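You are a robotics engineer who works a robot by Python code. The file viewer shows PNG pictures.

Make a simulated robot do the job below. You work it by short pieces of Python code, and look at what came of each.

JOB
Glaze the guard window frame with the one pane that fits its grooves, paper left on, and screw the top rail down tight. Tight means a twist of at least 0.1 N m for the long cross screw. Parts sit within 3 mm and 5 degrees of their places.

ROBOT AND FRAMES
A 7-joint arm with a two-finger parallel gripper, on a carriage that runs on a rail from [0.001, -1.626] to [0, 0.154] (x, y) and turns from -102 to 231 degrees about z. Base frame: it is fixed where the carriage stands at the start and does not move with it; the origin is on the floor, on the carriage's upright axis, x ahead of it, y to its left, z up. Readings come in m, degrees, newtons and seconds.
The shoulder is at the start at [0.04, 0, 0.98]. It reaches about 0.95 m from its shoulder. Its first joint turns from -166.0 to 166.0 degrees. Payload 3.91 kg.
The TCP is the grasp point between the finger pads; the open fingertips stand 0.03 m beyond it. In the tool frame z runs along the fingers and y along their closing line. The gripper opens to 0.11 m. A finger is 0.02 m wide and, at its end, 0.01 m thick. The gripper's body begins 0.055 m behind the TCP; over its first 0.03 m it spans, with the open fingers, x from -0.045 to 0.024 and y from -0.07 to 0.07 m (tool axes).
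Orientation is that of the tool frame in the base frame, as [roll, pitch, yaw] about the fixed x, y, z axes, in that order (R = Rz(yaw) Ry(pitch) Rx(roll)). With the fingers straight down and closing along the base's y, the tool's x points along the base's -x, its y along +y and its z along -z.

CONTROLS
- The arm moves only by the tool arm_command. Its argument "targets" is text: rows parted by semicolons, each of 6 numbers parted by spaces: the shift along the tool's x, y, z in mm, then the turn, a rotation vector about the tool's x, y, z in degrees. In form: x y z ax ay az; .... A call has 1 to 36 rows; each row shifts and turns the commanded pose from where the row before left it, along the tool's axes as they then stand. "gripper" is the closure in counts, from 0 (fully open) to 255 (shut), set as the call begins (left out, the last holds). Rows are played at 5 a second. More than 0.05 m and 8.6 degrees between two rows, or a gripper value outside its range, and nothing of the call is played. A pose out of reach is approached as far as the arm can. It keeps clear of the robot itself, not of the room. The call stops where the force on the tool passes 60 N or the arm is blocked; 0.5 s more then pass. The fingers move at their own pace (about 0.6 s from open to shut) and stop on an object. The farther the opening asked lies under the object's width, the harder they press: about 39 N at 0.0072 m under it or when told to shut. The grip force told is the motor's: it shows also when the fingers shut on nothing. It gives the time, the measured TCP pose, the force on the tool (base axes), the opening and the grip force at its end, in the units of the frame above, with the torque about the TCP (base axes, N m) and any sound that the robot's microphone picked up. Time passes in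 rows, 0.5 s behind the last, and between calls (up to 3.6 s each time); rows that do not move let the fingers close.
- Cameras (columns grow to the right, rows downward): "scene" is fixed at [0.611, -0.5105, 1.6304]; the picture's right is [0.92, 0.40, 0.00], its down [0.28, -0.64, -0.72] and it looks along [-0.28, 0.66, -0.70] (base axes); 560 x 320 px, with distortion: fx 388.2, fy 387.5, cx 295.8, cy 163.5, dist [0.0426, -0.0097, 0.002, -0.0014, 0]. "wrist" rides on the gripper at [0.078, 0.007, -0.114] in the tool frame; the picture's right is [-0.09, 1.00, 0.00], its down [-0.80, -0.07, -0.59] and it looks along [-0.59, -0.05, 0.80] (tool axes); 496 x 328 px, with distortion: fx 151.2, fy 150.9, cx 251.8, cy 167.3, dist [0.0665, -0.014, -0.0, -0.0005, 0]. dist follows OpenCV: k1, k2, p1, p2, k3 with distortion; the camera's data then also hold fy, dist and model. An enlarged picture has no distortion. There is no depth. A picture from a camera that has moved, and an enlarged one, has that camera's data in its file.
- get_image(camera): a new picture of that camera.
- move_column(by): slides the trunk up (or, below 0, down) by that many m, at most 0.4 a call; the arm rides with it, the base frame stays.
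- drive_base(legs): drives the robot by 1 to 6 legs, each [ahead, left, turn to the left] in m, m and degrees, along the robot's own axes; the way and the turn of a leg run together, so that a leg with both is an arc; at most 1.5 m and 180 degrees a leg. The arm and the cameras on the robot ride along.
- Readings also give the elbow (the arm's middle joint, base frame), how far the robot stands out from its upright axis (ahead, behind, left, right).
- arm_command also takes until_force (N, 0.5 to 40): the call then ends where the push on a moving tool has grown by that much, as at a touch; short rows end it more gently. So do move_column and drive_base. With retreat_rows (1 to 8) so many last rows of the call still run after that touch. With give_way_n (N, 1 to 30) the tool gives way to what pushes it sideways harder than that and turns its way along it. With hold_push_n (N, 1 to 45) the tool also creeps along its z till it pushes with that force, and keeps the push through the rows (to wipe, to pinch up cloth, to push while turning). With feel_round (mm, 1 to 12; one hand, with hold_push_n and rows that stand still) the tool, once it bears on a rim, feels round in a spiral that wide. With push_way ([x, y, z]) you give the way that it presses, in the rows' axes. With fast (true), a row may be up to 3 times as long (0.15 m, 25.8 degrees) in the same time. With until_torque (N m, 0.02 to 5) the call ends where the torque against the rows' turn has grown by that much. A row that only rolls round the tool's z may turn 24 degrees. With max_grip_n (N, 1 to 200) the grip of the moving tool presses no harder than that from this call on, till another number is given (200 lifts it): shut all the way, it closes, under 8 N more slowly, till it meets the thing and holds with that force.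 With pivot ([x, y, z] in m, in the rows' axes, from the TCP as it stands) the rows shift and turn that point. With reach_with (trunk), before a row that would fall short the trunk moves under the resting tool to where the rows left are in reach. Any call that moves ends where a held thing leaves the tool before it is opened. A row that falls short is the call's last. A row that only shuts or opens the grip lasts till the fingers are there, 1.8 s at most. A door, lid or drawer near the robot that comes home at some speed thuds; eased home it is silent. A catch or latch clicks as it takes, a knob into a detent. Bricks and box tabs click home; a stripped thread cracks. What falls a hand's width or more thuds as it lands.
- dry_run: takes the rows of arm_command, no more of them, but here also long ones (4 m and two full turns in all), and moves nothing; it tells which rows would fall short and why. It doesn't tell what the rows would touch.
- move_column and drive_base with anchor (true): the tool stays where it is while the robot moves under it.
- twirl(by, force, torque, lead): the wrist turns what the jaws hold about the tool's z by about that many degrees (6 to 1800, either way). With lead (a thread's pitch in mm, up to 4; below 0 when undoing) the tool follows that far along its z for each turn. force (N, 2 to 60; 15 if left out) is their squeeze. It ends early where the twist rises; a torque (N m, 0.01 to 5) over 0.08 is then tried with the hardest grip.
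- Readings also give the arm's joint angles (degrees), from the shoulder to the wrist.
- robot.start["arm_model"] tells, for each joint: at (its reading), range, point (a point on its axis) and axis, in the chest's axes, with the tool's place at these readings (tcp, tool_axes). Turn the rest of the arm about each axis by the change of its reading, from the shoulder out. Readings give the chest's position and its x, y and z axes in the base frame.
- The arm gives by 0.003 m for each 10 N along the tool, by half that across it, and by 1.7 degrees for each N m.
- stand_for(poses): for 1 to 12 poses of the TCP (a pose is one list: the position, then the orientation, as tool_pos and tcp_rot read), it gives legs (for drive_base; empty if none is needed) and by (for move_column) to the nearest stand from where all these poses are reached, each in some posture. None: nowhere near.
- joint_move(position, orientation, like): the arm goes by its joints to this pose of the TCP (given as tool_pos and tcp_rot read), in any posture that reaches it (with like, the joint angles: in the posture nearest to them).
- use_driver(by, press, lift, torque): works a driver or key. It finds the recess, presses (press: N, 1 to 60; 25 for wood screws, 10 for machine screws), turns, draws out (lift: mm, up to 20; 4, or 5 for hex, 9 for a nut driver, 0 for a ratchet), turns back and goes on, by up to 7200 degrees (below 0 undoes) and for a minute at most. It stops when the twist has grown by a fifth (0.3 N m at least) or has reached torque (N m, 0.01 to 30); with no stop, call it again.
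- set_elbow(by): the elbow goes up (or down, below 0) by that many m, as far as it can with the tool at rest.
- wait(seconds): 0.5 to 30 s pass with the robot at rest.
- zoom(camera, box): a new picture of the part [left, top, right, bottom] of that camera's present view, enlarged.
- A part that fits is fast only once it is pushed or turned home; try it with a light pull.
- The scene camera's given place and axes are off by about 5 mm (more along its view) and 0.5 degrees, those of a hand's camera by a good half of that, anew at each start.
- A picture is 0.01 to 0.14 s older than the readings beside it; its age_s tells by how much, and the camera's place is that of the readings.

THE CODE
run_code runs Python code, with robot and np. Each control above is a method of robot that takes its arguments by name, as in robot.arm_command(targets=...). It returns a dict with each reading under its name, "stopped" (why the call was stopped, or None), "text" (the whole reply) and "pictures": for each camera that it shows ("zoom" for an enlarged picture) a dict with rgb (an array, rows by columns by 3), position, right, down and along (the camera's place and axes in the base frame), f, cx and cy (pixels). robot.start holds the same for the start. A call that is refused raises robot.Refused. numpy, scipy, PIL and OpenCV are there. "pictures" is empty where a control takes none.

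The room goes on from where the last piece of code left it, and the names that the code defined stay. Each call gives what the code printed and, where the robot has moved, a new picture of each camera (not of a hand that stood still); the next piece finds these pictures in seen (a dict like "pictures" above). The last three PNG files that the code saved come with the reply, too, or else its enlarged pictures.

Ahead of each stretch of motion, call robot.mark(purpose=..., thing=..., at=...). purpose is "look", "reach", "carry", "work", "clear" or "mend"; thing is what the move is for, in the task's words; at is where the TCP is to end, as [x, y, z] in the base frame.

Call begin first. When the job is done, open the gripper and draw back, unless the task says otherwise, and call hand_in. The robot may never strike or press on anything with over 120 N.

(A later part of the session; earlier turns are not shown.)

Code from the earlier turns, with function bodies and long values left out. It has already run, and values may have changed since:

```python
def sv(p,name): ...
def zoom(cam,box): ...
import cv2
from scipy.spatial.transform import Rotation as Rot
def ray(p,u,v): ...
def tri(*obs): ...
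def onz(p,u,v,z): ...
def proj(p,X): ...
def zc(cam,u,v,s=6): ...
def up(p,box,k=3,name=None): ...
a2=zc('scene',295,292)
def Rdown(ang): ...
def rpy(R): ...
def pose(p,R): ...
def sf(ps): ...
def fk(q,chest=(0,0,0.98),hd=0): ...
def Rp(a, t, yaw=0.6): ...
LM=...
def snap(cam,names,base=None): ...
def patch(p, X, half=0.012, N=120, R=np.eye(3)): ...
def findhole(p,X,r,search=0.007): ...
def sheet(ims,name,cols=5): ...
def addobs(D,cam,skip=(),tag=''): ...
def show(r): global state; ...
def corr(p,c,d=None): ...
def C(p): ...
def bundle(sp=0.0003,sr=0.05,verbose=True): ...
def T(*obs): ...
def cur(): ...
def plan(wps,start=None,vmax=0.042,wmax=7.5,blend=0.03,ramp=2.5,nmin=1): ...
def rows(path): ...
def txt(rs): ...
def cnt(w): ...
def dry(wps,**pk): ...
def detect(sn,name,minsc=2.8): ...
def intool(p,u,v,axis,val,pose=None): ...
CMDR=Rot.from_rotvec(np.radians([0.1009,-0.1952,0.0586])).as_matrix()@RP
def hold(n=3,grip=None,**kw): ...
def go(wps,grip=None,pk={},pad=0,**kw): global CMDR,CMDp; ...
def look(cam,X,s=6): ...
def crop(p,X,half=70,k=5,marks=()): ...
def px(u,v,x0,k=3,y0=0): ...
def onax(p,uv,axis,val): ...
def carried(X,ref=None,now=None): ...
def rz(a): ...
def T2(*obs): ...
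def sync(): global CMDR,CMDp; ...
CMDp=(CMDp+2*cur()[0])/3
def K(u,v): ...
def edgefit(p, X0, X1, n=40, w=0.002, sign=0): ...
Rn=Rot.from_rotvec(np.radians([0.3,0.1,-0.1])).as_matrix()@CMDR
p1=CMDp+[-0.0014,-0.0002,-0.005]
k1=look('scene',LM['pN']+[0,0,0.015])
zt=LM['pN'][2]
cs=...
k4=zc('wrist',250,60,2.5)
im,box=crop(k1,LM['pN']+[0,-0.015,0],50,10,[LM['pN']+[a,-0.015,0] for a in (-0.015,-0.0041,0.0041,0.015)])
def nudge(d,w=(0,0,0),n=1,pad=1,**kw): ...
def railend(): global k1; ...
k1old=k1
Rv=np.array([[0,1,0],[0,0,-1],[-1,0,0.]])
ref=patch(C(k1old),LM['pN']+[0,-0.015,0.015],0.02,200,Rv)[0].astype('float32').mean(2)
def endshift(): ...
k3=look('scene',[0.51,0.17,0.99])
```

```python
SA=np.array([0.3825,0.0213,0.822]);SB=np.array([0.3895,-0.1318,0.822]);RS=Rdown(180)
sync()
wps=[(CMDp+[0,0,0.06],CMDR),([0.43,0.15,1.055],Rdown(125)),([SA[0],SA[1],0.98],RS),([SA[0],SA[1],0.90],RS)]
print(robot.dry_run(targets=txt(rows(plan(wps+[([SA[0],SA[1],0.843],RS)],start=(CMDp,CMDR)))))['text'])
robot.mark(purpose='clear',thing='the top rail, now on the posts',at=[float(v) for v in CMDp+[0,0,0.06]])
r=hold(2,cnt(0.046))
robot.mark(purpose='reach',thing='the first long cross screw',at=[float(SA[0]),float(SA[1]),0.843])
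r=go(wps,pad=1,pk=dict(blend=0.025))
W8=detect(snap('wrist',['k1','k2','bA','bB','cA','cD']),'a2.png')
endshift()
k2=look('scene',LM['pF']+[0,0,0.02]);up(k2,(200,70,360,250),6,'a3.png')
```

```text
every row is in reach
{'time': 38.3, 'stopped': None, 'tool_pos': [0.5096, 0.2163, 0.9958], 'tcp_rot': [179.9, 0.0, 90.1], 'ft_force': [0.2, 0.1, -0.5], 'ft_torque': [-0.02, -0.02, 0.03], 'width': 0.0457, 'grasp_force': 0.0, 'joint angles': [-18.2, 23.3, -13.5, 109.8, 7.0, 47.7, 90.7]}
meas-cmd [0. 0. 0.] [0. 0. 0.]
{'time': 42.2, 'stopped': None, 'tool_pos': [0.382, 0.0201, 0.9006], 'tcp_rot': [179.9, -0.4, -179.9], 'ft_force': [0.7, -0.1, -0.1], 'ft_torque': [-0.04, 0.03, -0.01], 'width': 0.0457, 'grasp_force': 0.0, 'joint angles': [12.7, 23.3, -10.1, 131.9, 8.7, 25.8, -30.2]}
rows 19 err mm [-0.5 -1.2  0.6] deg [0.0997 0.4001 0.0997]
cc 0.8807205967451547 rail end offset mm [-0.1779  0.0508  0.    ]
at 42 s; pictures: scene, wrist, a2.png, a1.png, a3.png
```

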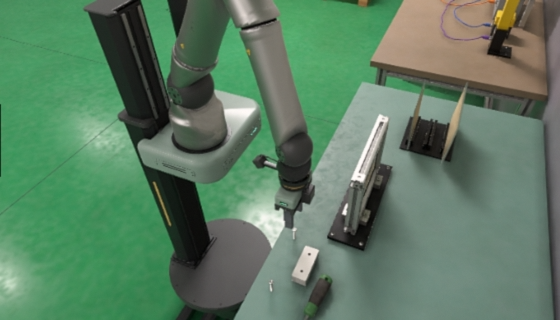

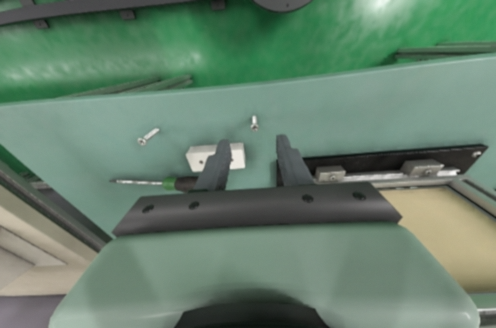

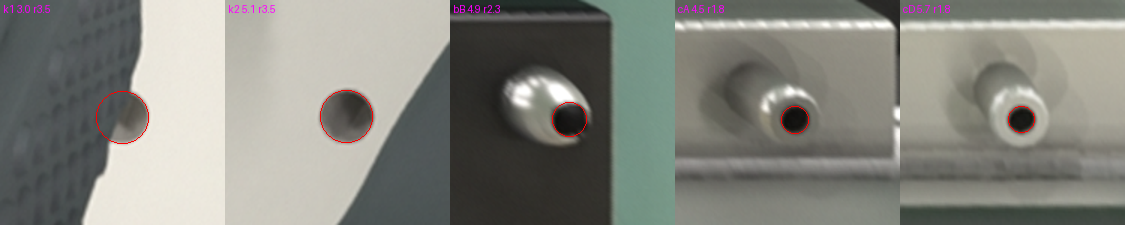

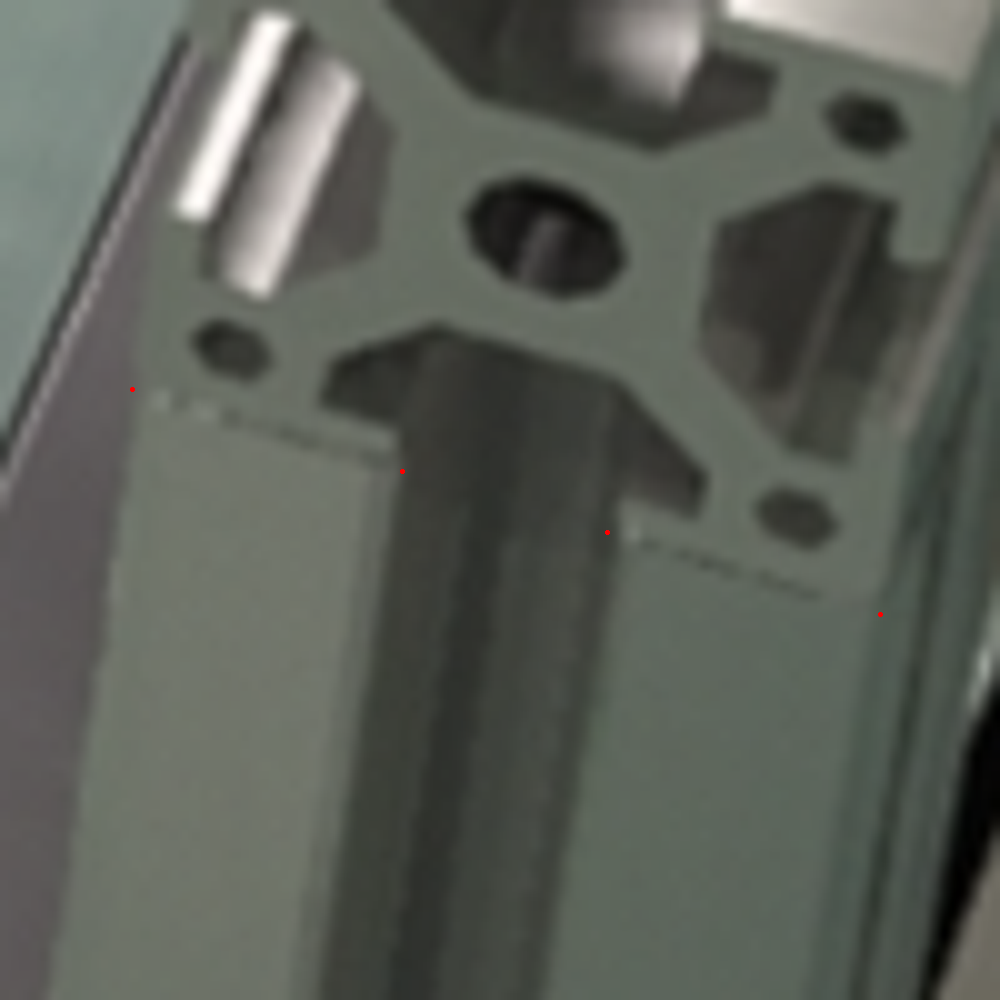

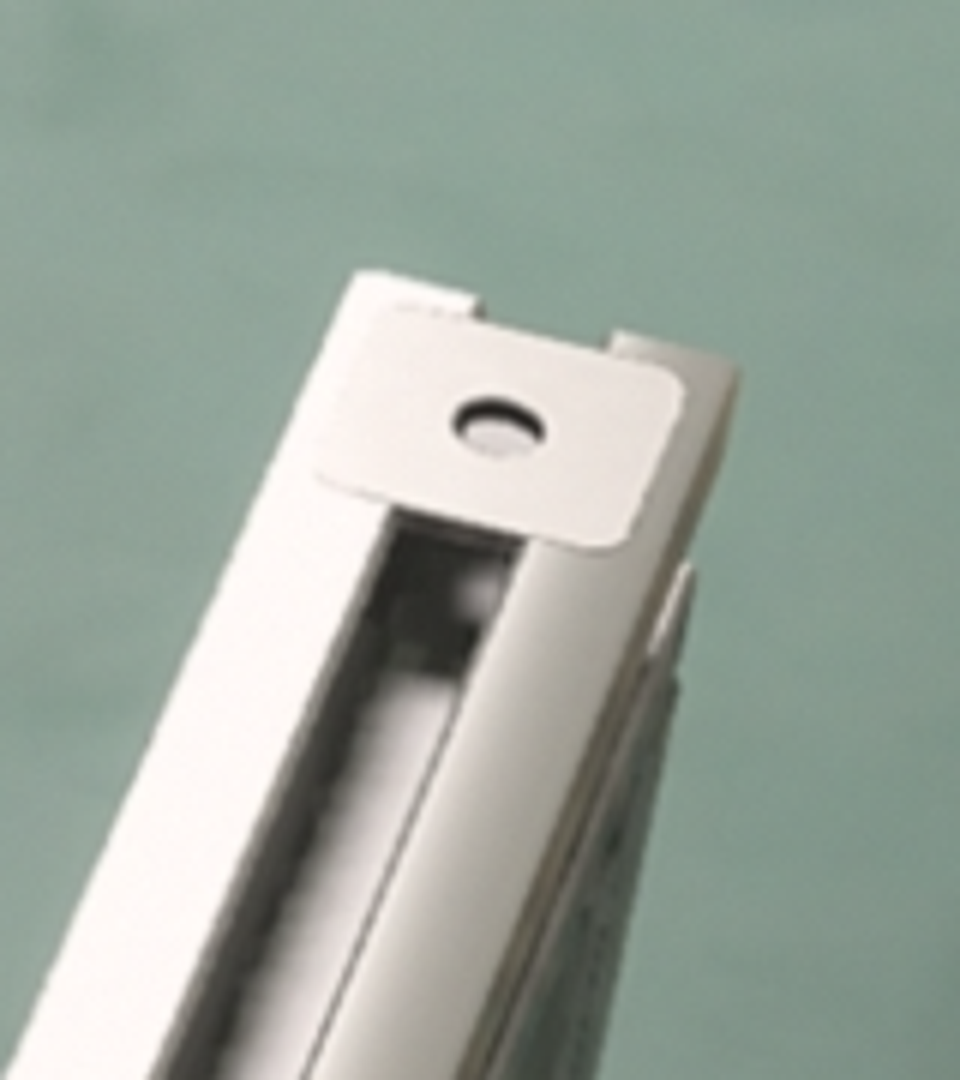

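```python
print('far hole',onax(k2,K(498,428),2,LM['pN'][2]+0.0302),'post',LM['pF'])
addobs(W8,'wrist',('k1',),'w8');bundle(0.0006,0.06)
P8=cur()
m1=zc('wrist',254,135);m2=look('scene',SA+[0,0,0.01]);m0=zc('wrist',150,137)
up(m1,(0,0,496,324),2,'a1.png');up(m2,(200,0,360,260),4,'a2.png');up(m0,(140,90,360,230),5,'a3.png')
```

```text
far hole [0.5094 0.3297 0.9935] post [0.51   0.3299 0.9633]
rms px 0.09076696107746333 max 0.356506336624534 cB s
wrist [-1.4457  1.0578  2.0441] [-0.3794 -0.1105  0.1519] sd [0.7984 1.5808 2.3631] [0.0728 0.0634 0.0781]
scene [ 0.3266  1.4565 -8.2854] [-0.2974  0.2987  0.3363]
k1 [ 0.4399 -0.0202  0.8059] [0.6928 0.6682 2.7328]
k2 [ 0.44   -0.0702  0.8059] [0.7334 0.7068 2.7328]
pF [0.5095 0.3299 0.9641] [0.5943 0.5668 2.7011]
pN [0.5099 0.0997 0.9641] [0.6323 0.5769 2.7012]
r1 [0.3646 0.7175 0.8123] [0.9471 0.8703 2.709 ]
r2 [0.5286 0.5556 0.8123] [0.7402 0.659  2.7073]
w0 [ 0.2914  0.5587 -0.5787] [-0.0038 -0.0087 -0.0157]
w1 [0.0291 0.2004 0.19  ] [ 0.0143 -0.013  -0.056 ]
w2 [-0.1396 -0.4991  0.02  ] [-0.0311  0.0241  0.0568]
w3 [-0.4111  0.1922 -0.3864] [-0.      0.0009  0.0031]
w5 [ 0.2582 -0.174   0.0614] [-0.0073 -0.0218 -0.0309]
w7 [0.0874 0.0782 0.473 ] [-0.0052 -0.0119 -0.0009]
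w8 [-0.1519 -0.2947  0.1438] [-0.0116  0.0048  0.0316]
post dist 0.23022204898281137 rail 0.23037489924368598 blk 0.04996842866357224
at 42 s; pictures: a1.png, a2.png, a3.png
```

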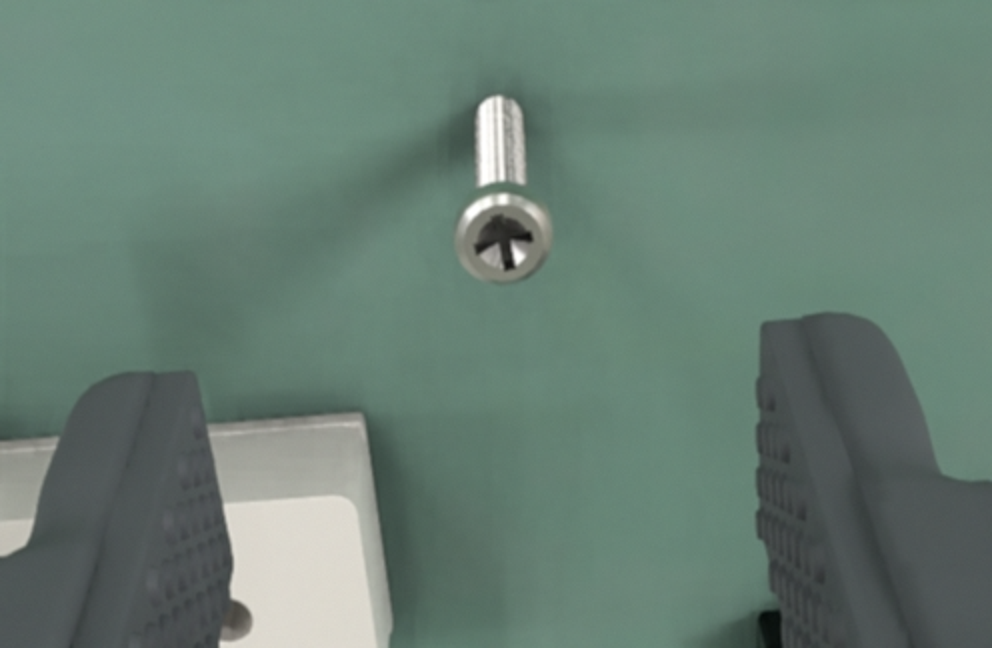

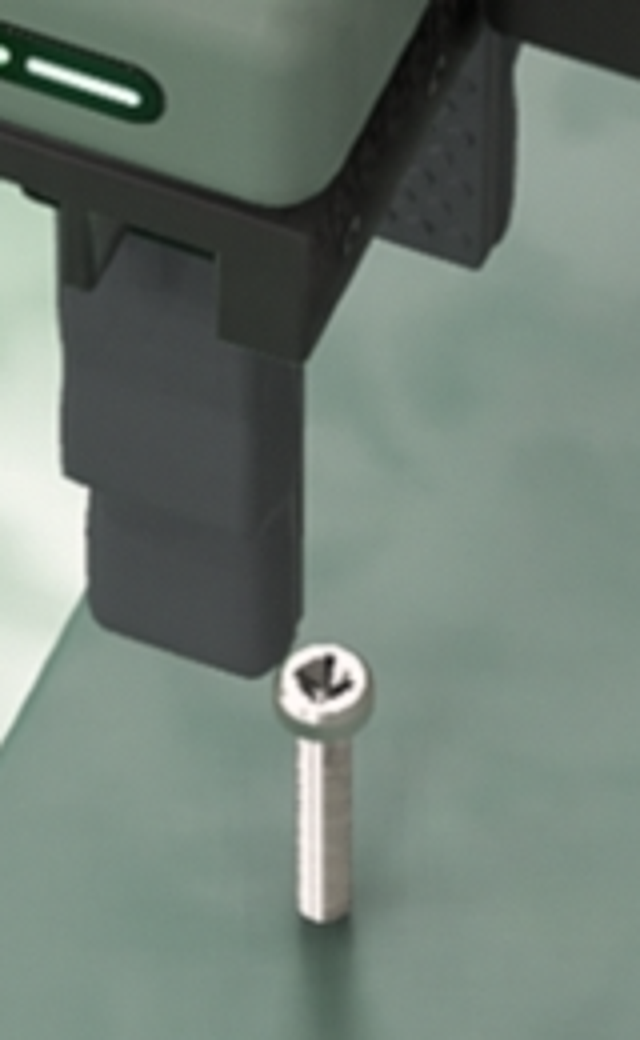

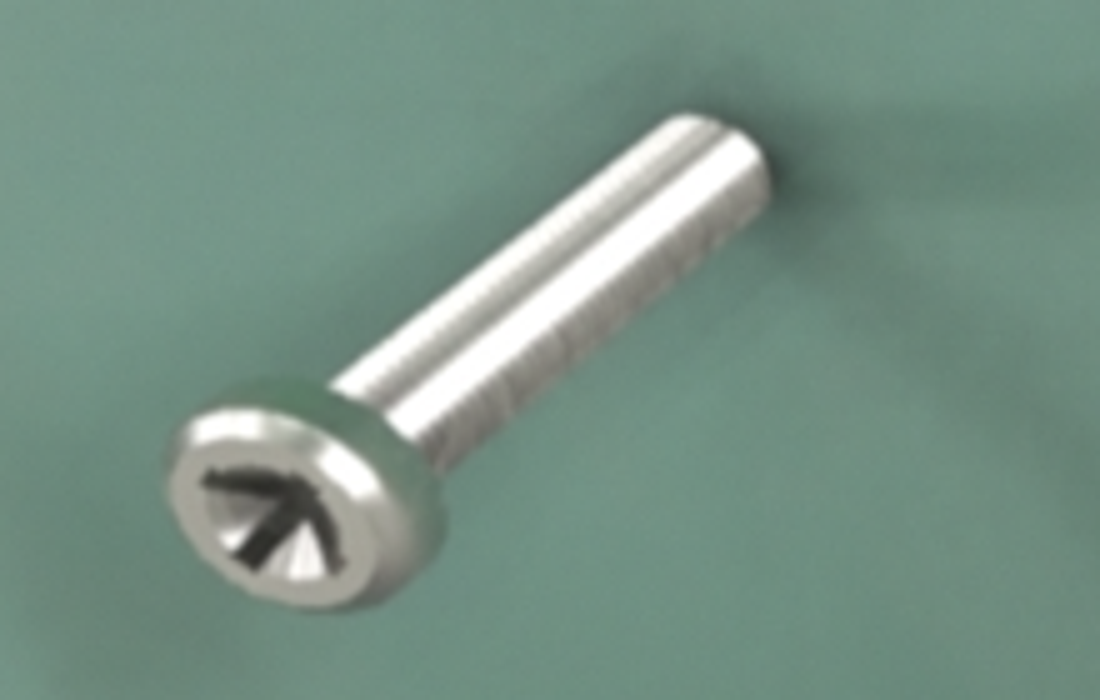

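```python
def TT(X,P=None):
    P=P or cur();return P[1].T@(X-P[0])
hA,e=T2((m1,px(504,243,0,2)),(m2,px(326,676,200,4)));print('head',hA,e,TT(hA))
fA,e=T2((m1,px(499,117,0,2)),(m2,px(324,903,200,4)));print('foot',fA,e,TT(fA))
print('head dia',np.linalg.norm(onax(m1,px(455,238,0,2),2,hA[2]-0.0015)-onax(m1,px(552,232,0,2),2,hA[2]-0.0015)))
X,e=T2((m1,px(758,538,0,2)),(m2,px(480,269,200,4)));print('tip R far',TT(X),e)
print('tips',[TT(onax(m1,px(*uv,0,2),2,P8[0][2]-0.028)) for uv in ((194,371),(762,323),(233,568),(758,538))])
hB,e=T2((m0,px(273,521,140,5,90)),(a2,px(274,195,0,2)));print('head B',hB,e)
```

```text
head [0.3825 0.0226 0.8239] [0.041 0.041] [-0.0011  0.0024  0.0767]
foot [0.3824 0.0224 0.7824] [0.1217 0.1217] [-0.0012  0.0021  0.1182]
head dia 0.010598734532921284
tip R far [-0.0097  0.0234  0.027 ] [0.3702 0.3702]
tips [array([ 0.0101, -0.0235,  0.028 ]), array([0.0101, 0.0241, 0.0281]), array([-0.0094, -0.0235,  0.0279]), array([-0.0106,  0.0238,  0.028 ])]
head B [ 0.3899 -0.1307  0.8234] [0.0997 0.0997]
at 42 s; pictures: none, as the robot has not moved
```

```python
sync()
r=go([([0.3825,0.0224,0.8457],RS)],grip=cnt(0.02),pk=dict(vmax=0.018),pad=1)
m1=zc('wrist',254,150);m2=look('scene',hA)
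up(m1,(130,60,370,260),4,'a1.png');up(m2,(200,60,360,260),4,'a2.png')
```

```text
{'time': 44.0, 'stopped': None, 'tool_pos': [0.3835, 0.0215, 0.8445], 'tcp_rot': [-179.8, 0.3, 179.7], 'ft_force': [-0.4, 0.4, 0.5], 'ft_torque': [-0.01, 0.05, -0.02], 'width': 0.0199, 'grasp_force': 0.0, 'joint angles': [15.5, 31.6, -6.6, 132.2, 11.8, 16.5, -32.3]}
rows 7 err mm [ 1.  -0.9 -1.2] deg [-0.2008 -0.2995 -0.3005]
at 44 s; pictures: scene, wrist, a1.png, a2.png
```

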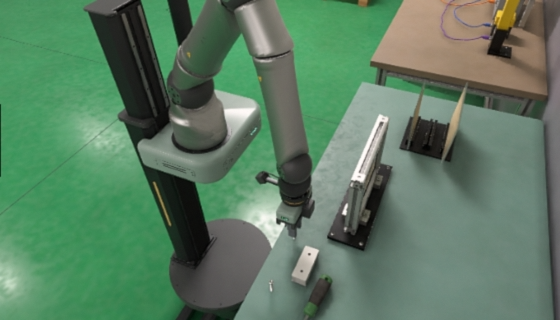

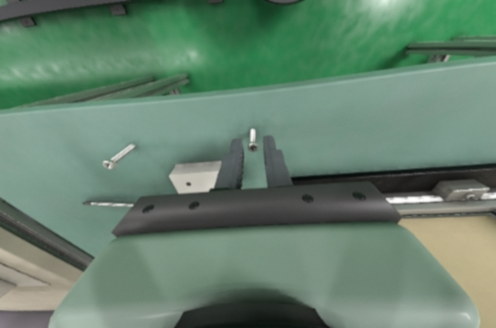

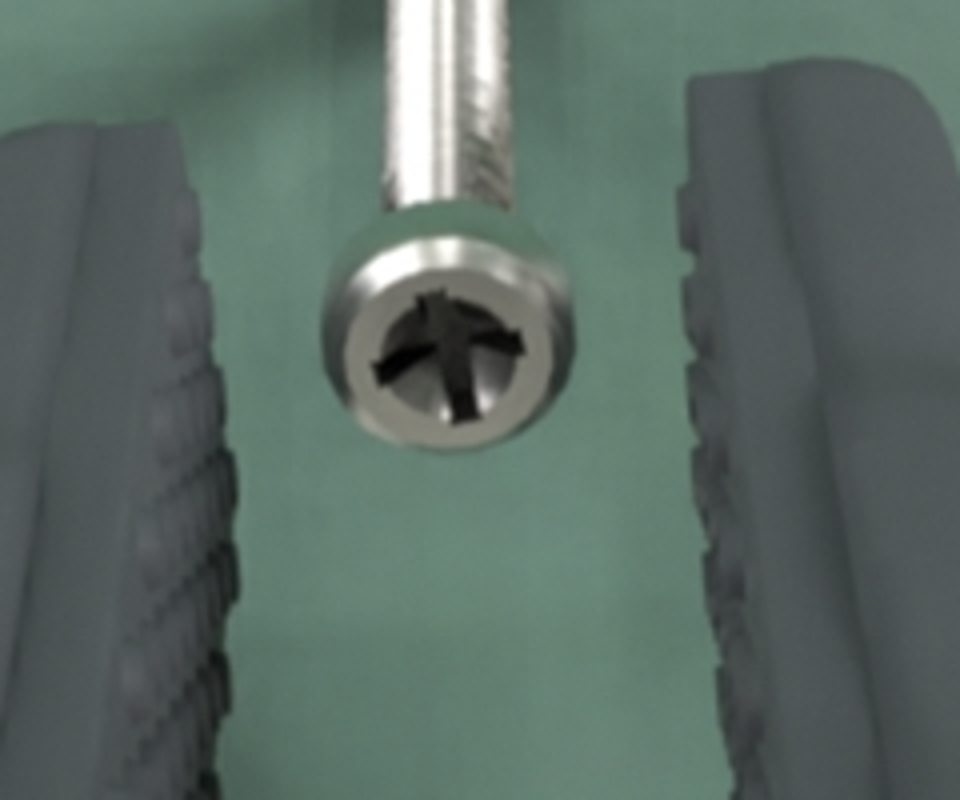

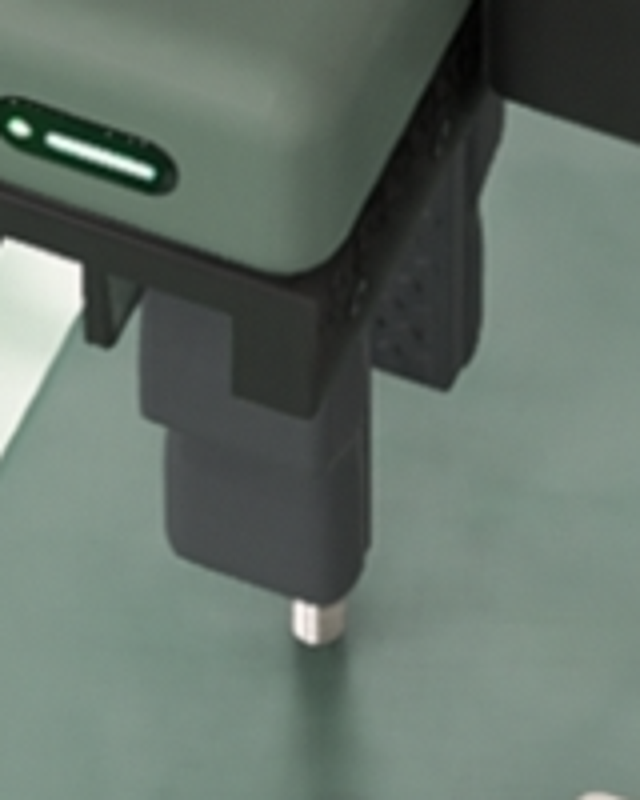

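```python
print('head in tool',TT(onax(m1,px(449,357,130,4,60),2,hA[2])),'tips',[intool(m1,*px(*uv,130,4,60),2,0.028) for uv in ((176,120),(690,77))])
r=hold(6,255,max_grip_n=20)
m1=zc('wrist',254,140);up(m1,(130,30,370,260),4,'a1.png')
m2=look('scene',hA);up(m2,(200,60,360,260),4,'a2.png')
```

```text
head in tool [0.0021 0.0005 0.0206] tips [array([ 0.0104, -0.0105,  0.028 ]), array([0.0104, 0.0115, 0.028 ])]
{'time': 45.8, 'stopped': None, 'tool_pos': [0.3833, 0.0216, 0.8445], 'tcp_rot': [-179.8, 0.2, 179.8], 'ft_force': [0.1, -1.1, 0.1], 'ft_torque': [0.02, -0.03, 0.04], 'width': 0.0098, 'grasp_force': 19.8, 'joint angles': [15.6, 31.6, -6.5, 132.2, 11.8, 16.6, -32.3]}
meas-cmd [ 0.8 -0.8 -1.2] [-0.2003 -0.1997 -0.2003]
at 46 s; pictures: scene, wrist, a1.png, a2.png
```

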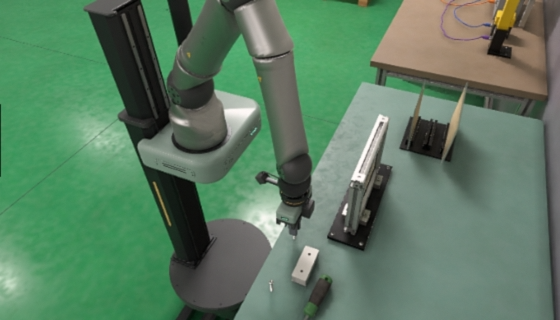

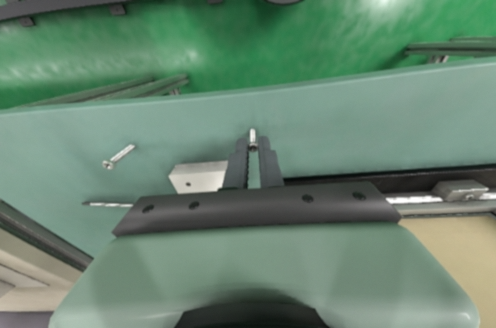

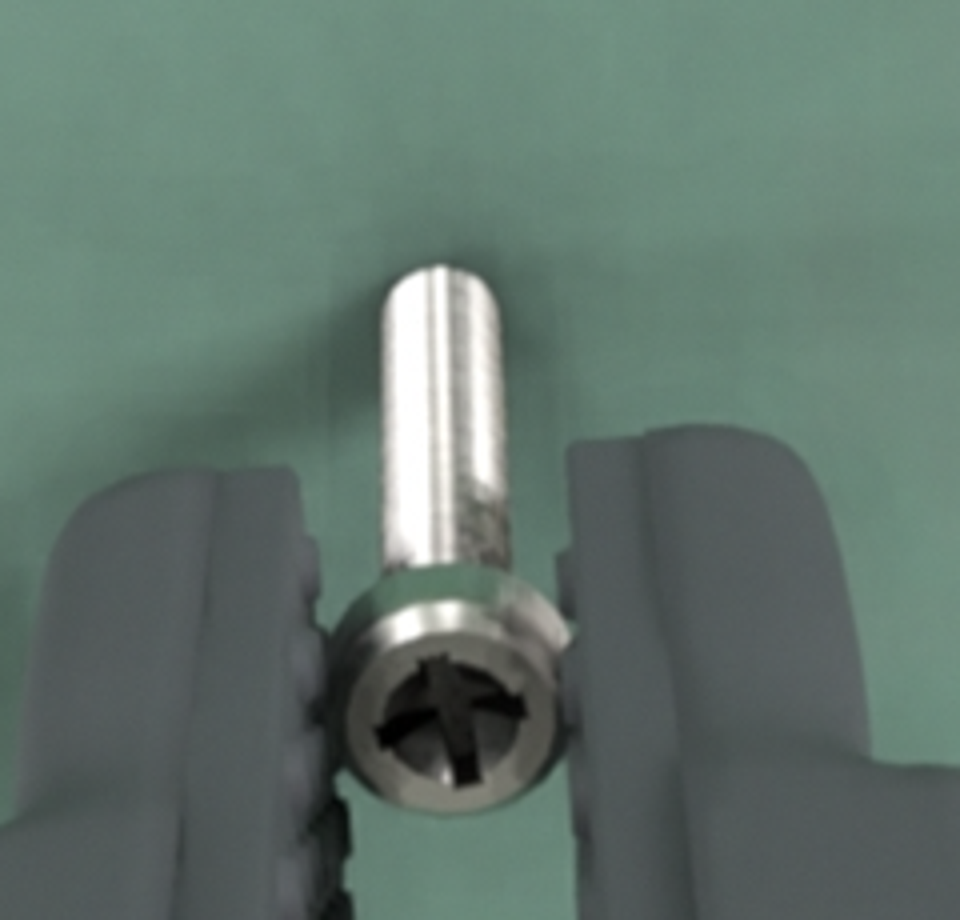

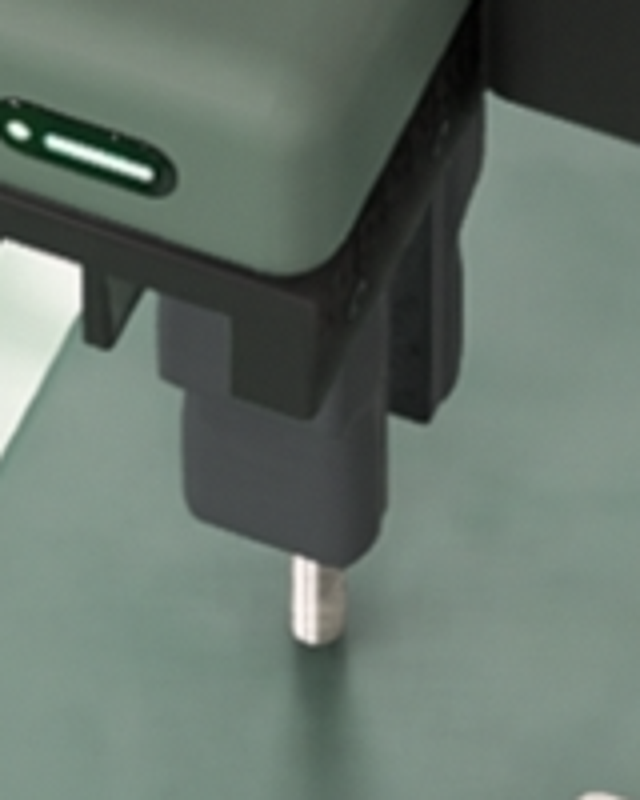

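```python
PS=cur();sync()
HN=LM['pN']+[0,0,0.0302];HF=LM['pF']+[0,0,0.0302]
robot.mark(purpose='carry',thing='the first screw, into the near hole of the top rail',at=[float(HN[0]),float(HN[1]),1.026])
r=go([([0.385,0.025,0.97],RS),([0.42,0.05,1.09],RS),([HN[0]+0.0013,HN[1],1.09],RS),([HN[0]+0.0013,HN[1],1.062],RS)],pk=dict(vmax=0.038,blend=0.025,ramp=3),pad=1)
n1=look('wrist',HN+[0,0,0.012]);n2=look('scene',HN+[0,0,0.012])
up(n1,(130,40,370,280),4,'a1.png');up(n2,(200,70,360,250),6,'a2.png')
```

```text
{'time': 49.0, 'stopped': None, 'tool_pos': [0.5101, 0.1002, 1.0627], 'tcp_rot': [179.7, 0.1, -179.8], 'ft_force': [0.8, -0.2, -0.8], 'ft_torque': [0.01, 0.02, 0.02], 'width': 0.0098, 'grasp_force': 19.7, 'joint angles': [0.7, 17.7, -7.5, 105.3, 3.1, 57.2, -9.9]}
rows 15 err mm [-1.091   0.5204  0.7   ] deg [ 0.3002 -0.0995  0.2003]
at 49 s; pictures: scene, wrist, a1.png, a2.png
```

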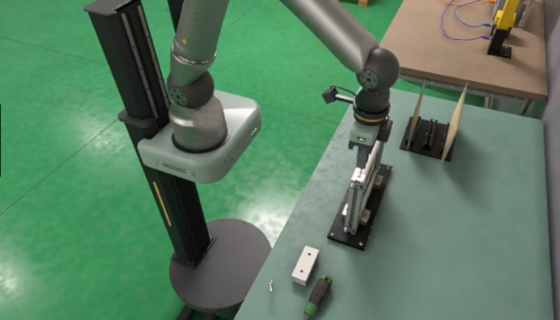

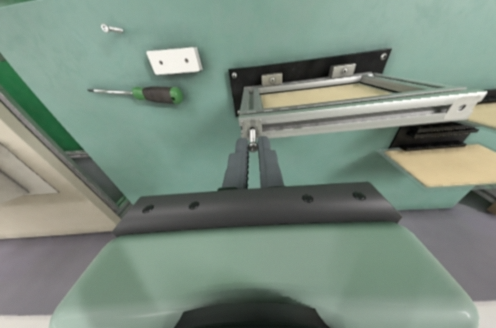

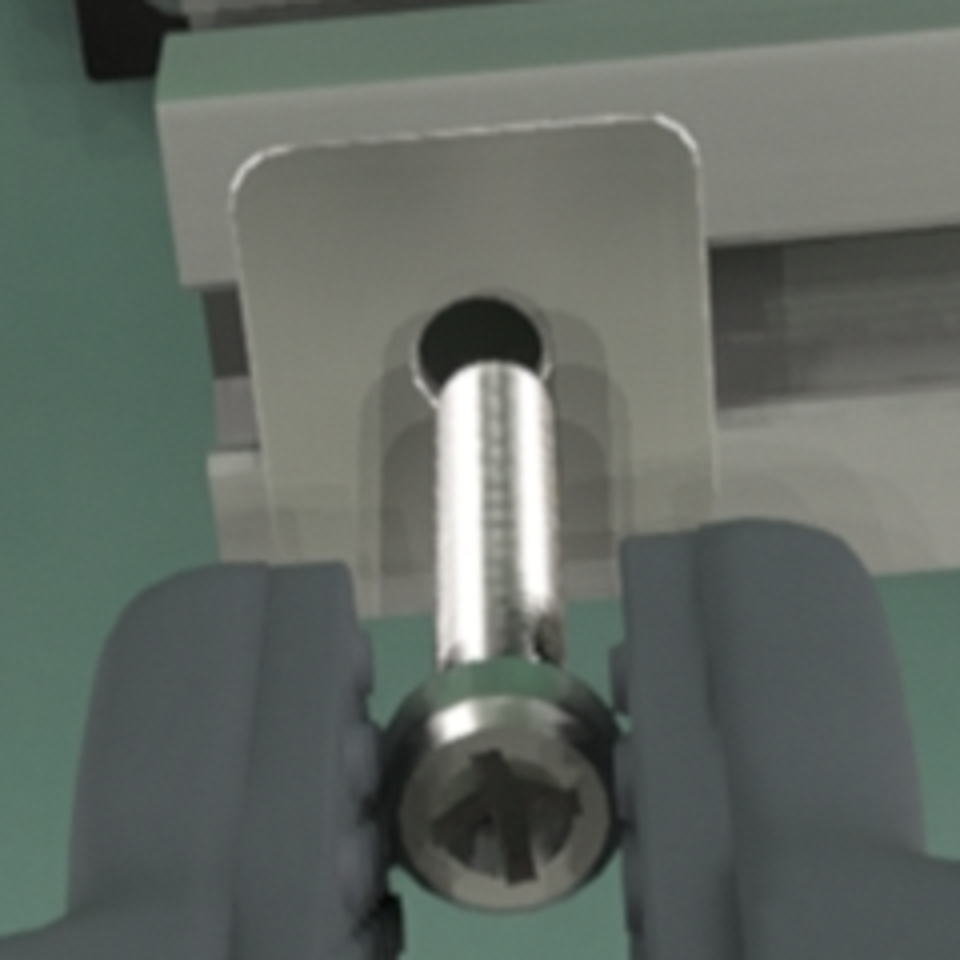

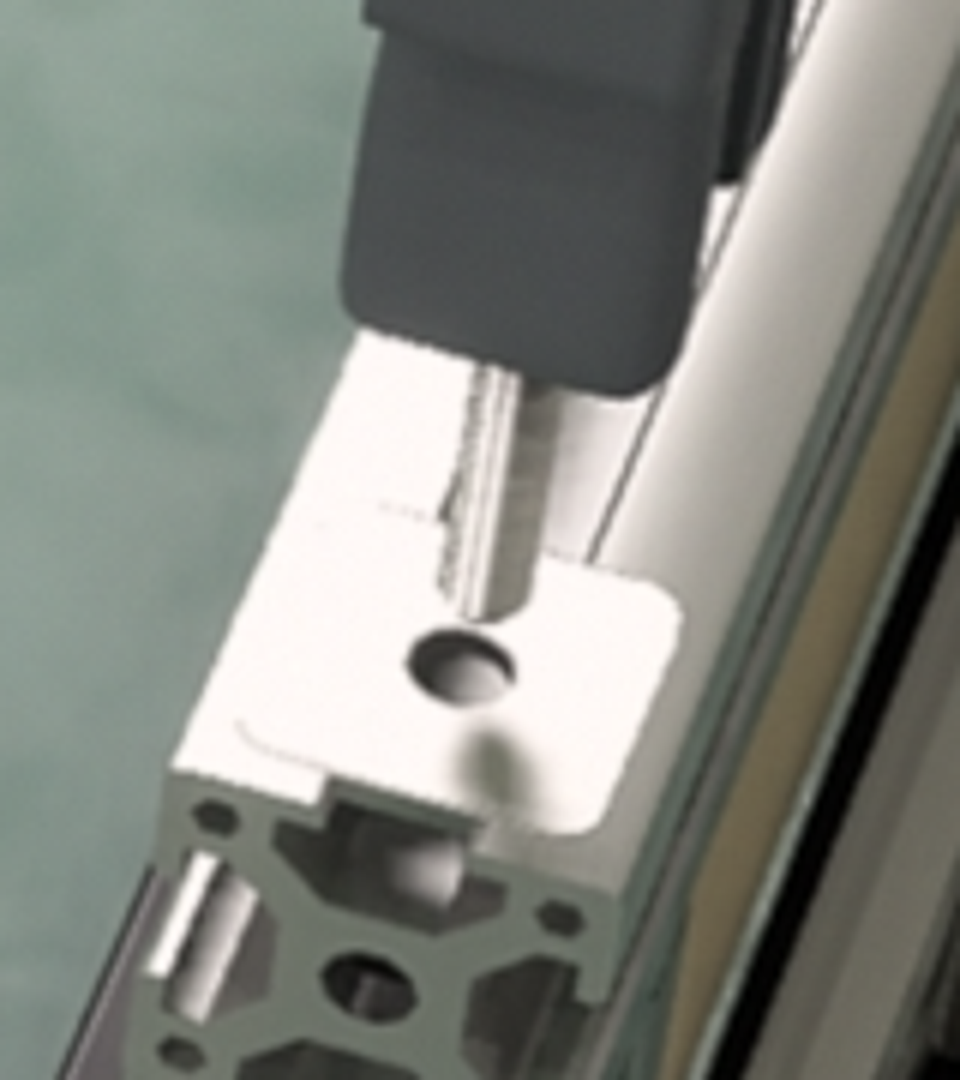

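```python
def W(u,v):return px(u,v,130,4,40)
ho,e=T2((n1,W(481,351)),(n2,K(461,667)));print('hole',ho,e)
tp,e=T2((n1,W(495,414)),(n2,K(485,587)));print('tip',tp,e,'off',(tp-ho)*1000,'in tool',TT(tp))
hh=onax(n1,W(505,815),2,tp[2]+0.0415);print('head',hh,(hh-tp)*1000,TT(hh))
print('scene shank',onax(n2,K(517,380),1,tp[1]),onax(n2,K(487,570),1,tp[1]))
```

```text
hole [0.5091 0.1005 0.9929] [0.5787 0.5787]
tip [0.5096 0.1012 0.9999] [0.6061 0.6061] off [0.5491 0.6341 6.9505] in tool [0.0006 0.0006 0.0628]
head [0.5087 0.1009 1.0414] [-0.9784 -0.2686 41.5   ] [0.0015 0.0006 0.0213]
scene shank [0.51   0.1012 1.019 ] [0.5101 0.1012 1.0019]
at 49 s; pictures: none, as the robot has not moved
```

```python
r=nudge([-0.55,-0.55,-5.5],[-0.15,0,0],n=2)
n1=look('wrist',HN+[0,0,0.012]);n2=look('scene',HN+[0,0,0.012])
up(n1,(130,40,370,280),4,'a1.png');up(n2,(200,70,360,250),6,'a2.png')
```

```text
{'time': 49.7, 'stopped': None, 'tool_pos': [0.5102, 0.099, 1.0576], 'tcp_rot': [179.7, 0.1, -179.8], 'ft_force': [0.0, 0.5, -0.5], 'ft_torque': [-0.02, -0.01, 0.01], 'width': 0.0098, 'grasp_force': 20.3, 'joint angles': [0.9, 18.1, -7.5, 105.8, 3.2, 56.2, -10.1]}
rows 3 err mm [-0.441  -0.1296  1.1   ] deg [ 0.4502 -0.0992  0.2004]
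at 50 s; pictures: scene, wrist, a1.png, a2.png
```

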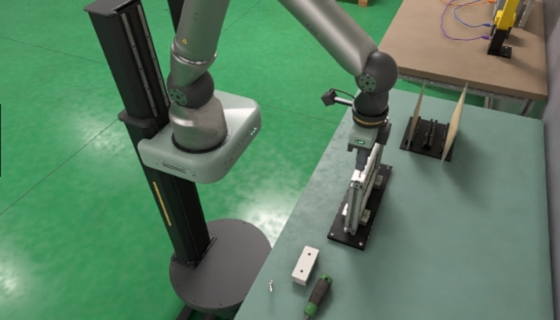

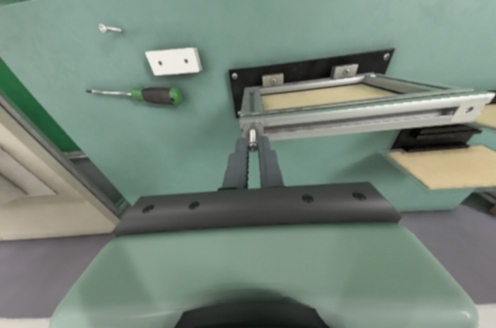

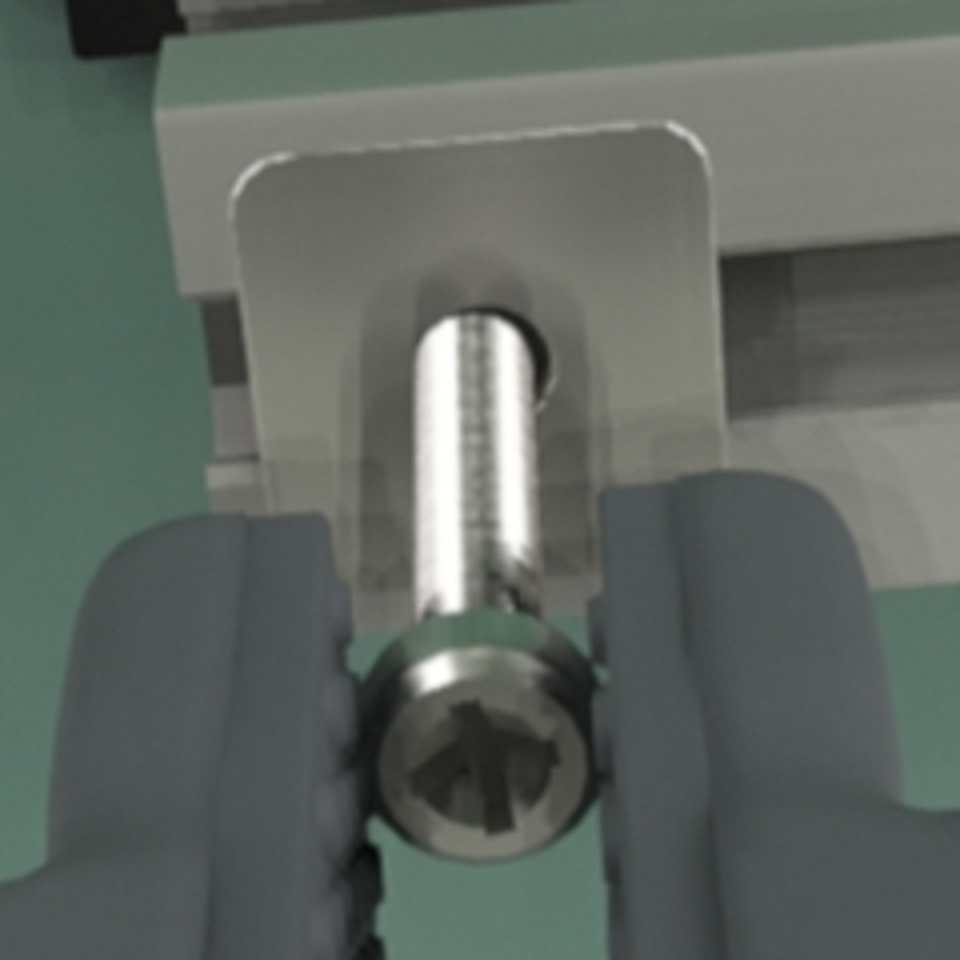

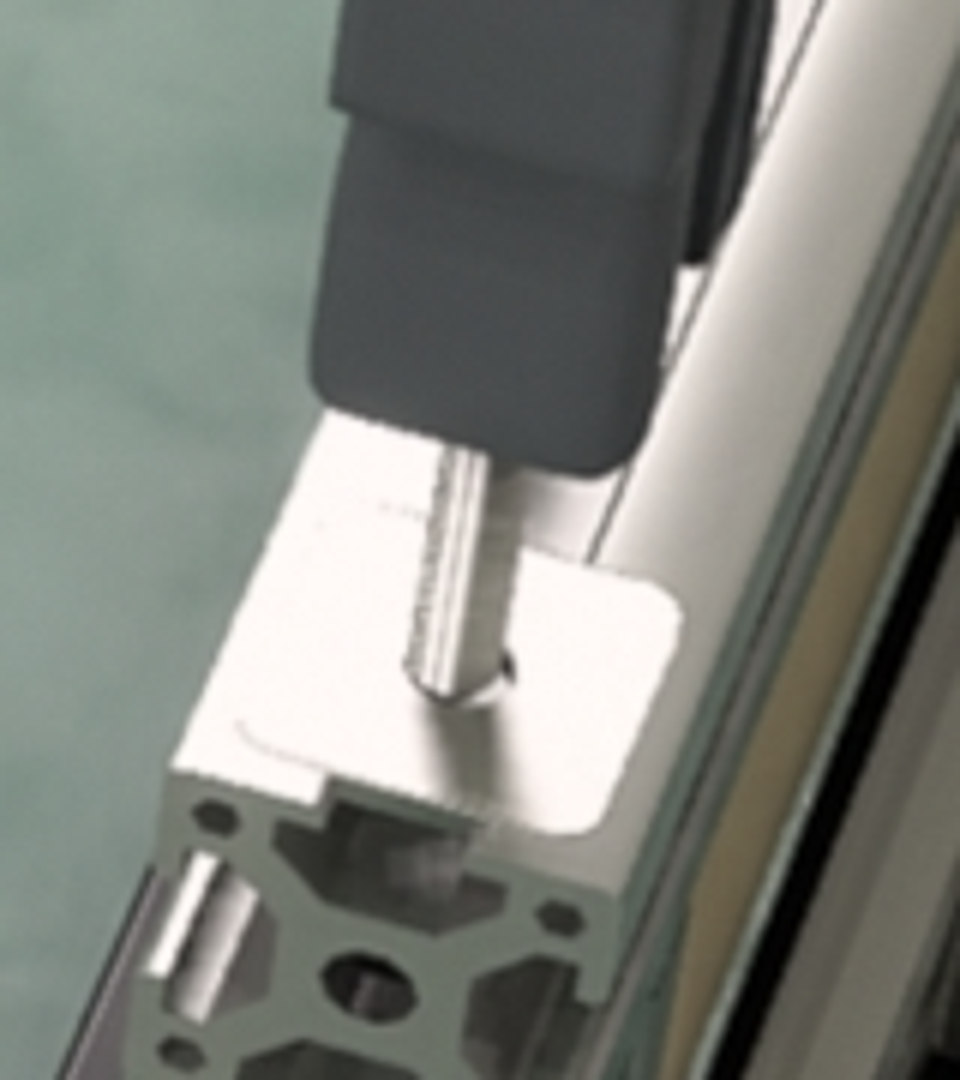

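```python
ho,e=T2((n1,W(486,364)),(n2,K(461,667)));tp,e=T2((n1,W(473,366)),(n2,K(454,661)));d=(tp-ho)*1000;print('off',d)
p1=CMDp+np.array([-d[0]*0.8,-d[1]*0.8,-0.3])/1000
r=go([(p1,CMDR),(p1+[0,0,-0.036],CMDR)],pk=dict(vmax=0.003,ramp=3,blend=0.0003),until_force=3)
n1=look('wrist',HN+[0,0,0.006]);n2=look('scene',HN+[0,0,0.012])
up(n1,(130,40,370,280),4,'a1.png');up(n2,(200,70,360,250),6,'a2.png')
```

```text
off [-0.395  -0.6461  1.0194]
{'time': 53.3, 'stopped': "stopped in row 16: the force on the tool changed by as much as was asked; the commanded pose now lies on the row's line, as far along as the tool got", 'tool_pos': [0.51, 0.0996, 1.0236], 'tcp_rot': [179.7, 0.2, -179.8], 'ft_force': [-0.3, 0.4, -0.2], 'ft_torque': [-0.02, 0.01, 0.03], 'width': 0.0098, 'grasp_force': 20.1, 'joint angles': [1.1, 20.5, -7.2, 108.0, 3.7, 51.6, -10.5]}
time: 53.3
tool_pos: [0.51, 0.0996, 1.0236]
tcp_rot: [179.7, 0.2, -179.8]
ft_force: [-0.3, 0.4, -0.2]
ft_torque: [-0.02, 0.01, 0.03]
width: 0.0098
grasp_force: 20.1
joint angles: [1.1, 20.5, -7.2, 108.0, 3.7, 51.6, -10.5]
elbow: [0.2092, 0.1503, 1.4262]
joints allow a turn about the tool's z of: [230.0, -220.0]
trunk travel left (down, up): [-0.525, 0.065]
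robot x, y, heading: [-0.0012, 0.1588, -0.1]
stands out: [0.561, 0.209, 0.269, 1.994]
chest position: [0.0004, 0.1569, 1.0805]
chest axes: [[1.0, -0.0019, 0.0], [0.0019, 1.0, 0.0], [0.0, 0.0, 1.0]]
stopped in row 16: the force on the tool changed by as much as was asked; the commanded pose now lies on the row's line, as far along as the tool got
rows 16 err mm [-0.957  -0.0465  3.4   ] deg [ 0.4503 -0.1992  0.2008]
at 53 s; pictures: scene, wrist, a1.png, a2.png
```

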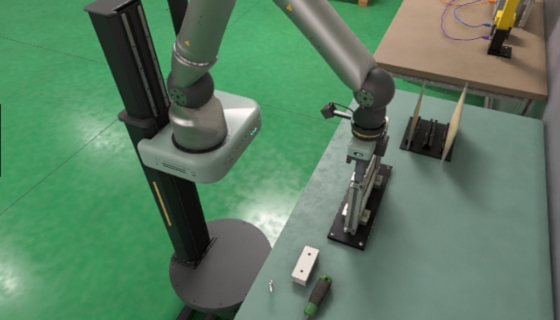

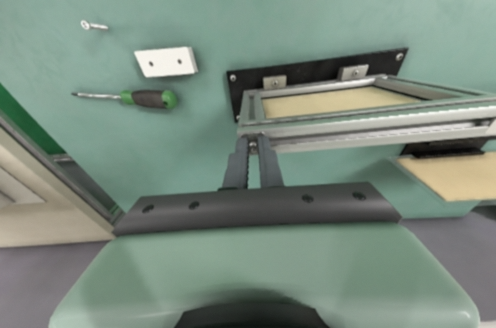

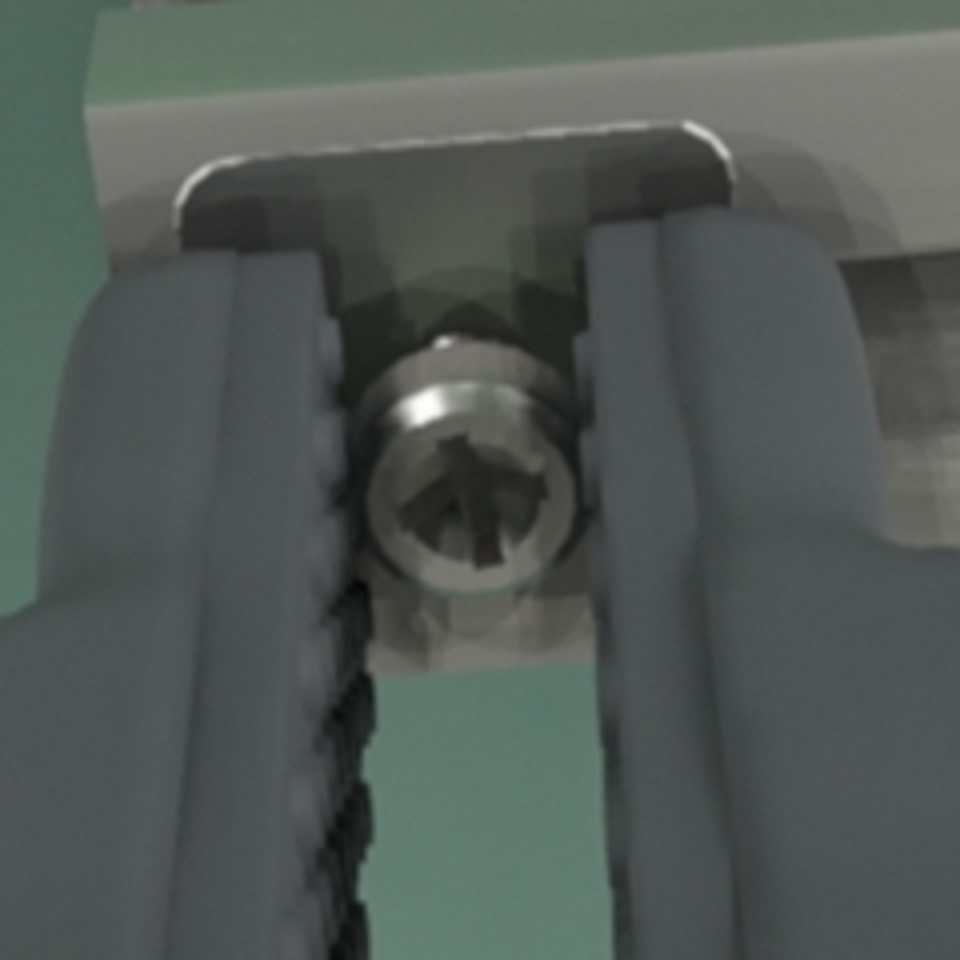

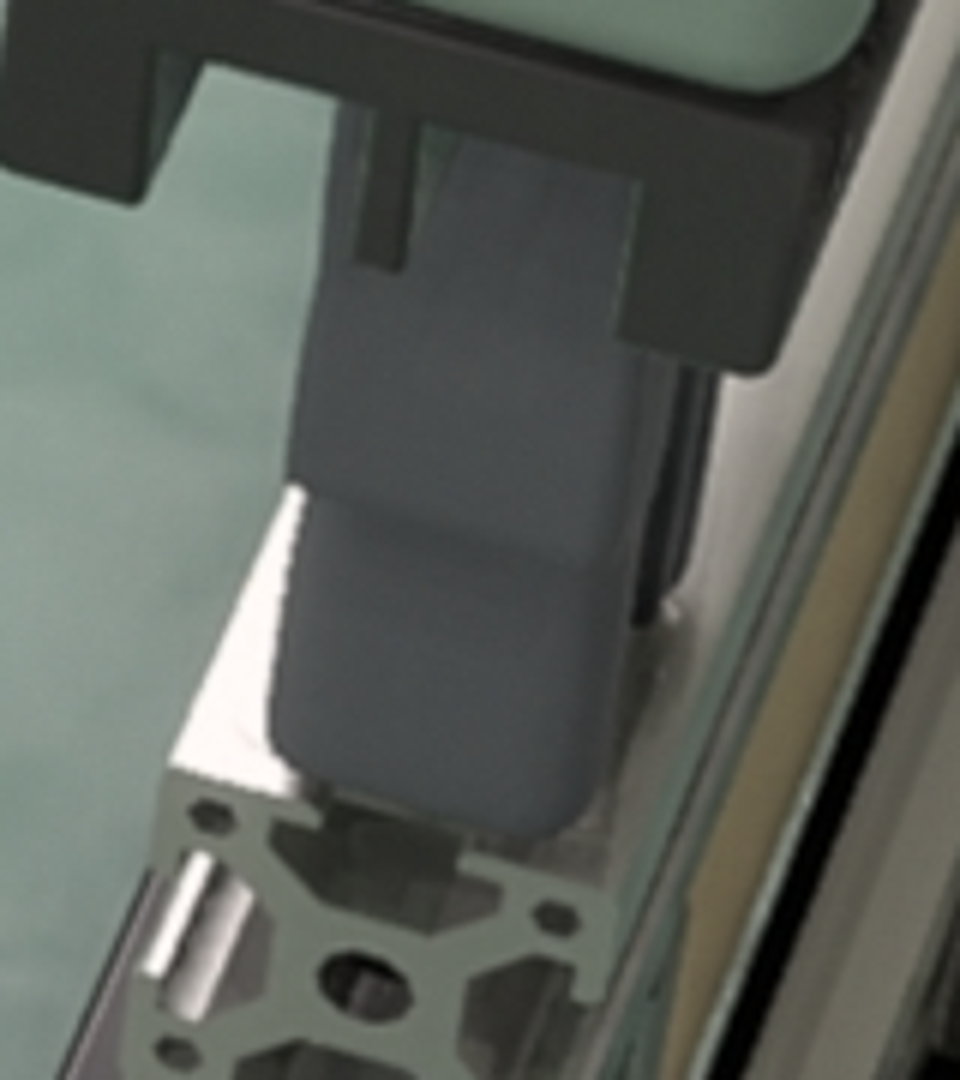

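```python
robot.mark(purpose='work',thing='the first screw: screw it down tight',at=[0.5095,0.0997,1.024])
n1old=n1
r=hold(2,cnt(0.0185))
n1=look('wrist',HN+[0,0,0.006]);n2=look('scene',HN+[0,0,0.012])
up(n1,(130,40,370,280),4,'a1.png');up(n2,(200,70,360,250),6,'a2.png')
```

```text
{'time': 54.0, 'stopped': None, 'tool_pos': [0.51, 0.0996, 1.0236], 'tcp_rot': [179.7, 0.2, -179.8], 'ft_force': [-0.6, 0.6, -0.2], 'ft_torque': [-0.05, 0.0, -0.01], 'width': 0.0186, 'grasp_force': 0.0, 'joint angles': [1.1, 20.5, -7.2, 108.0, 3.7, 51.6, -10.5]}
meas-cmd [0. 0. 0.] [0. 0. 0.]
at 54 s; pictures: scene, wrist, a1.png, a2.png
```

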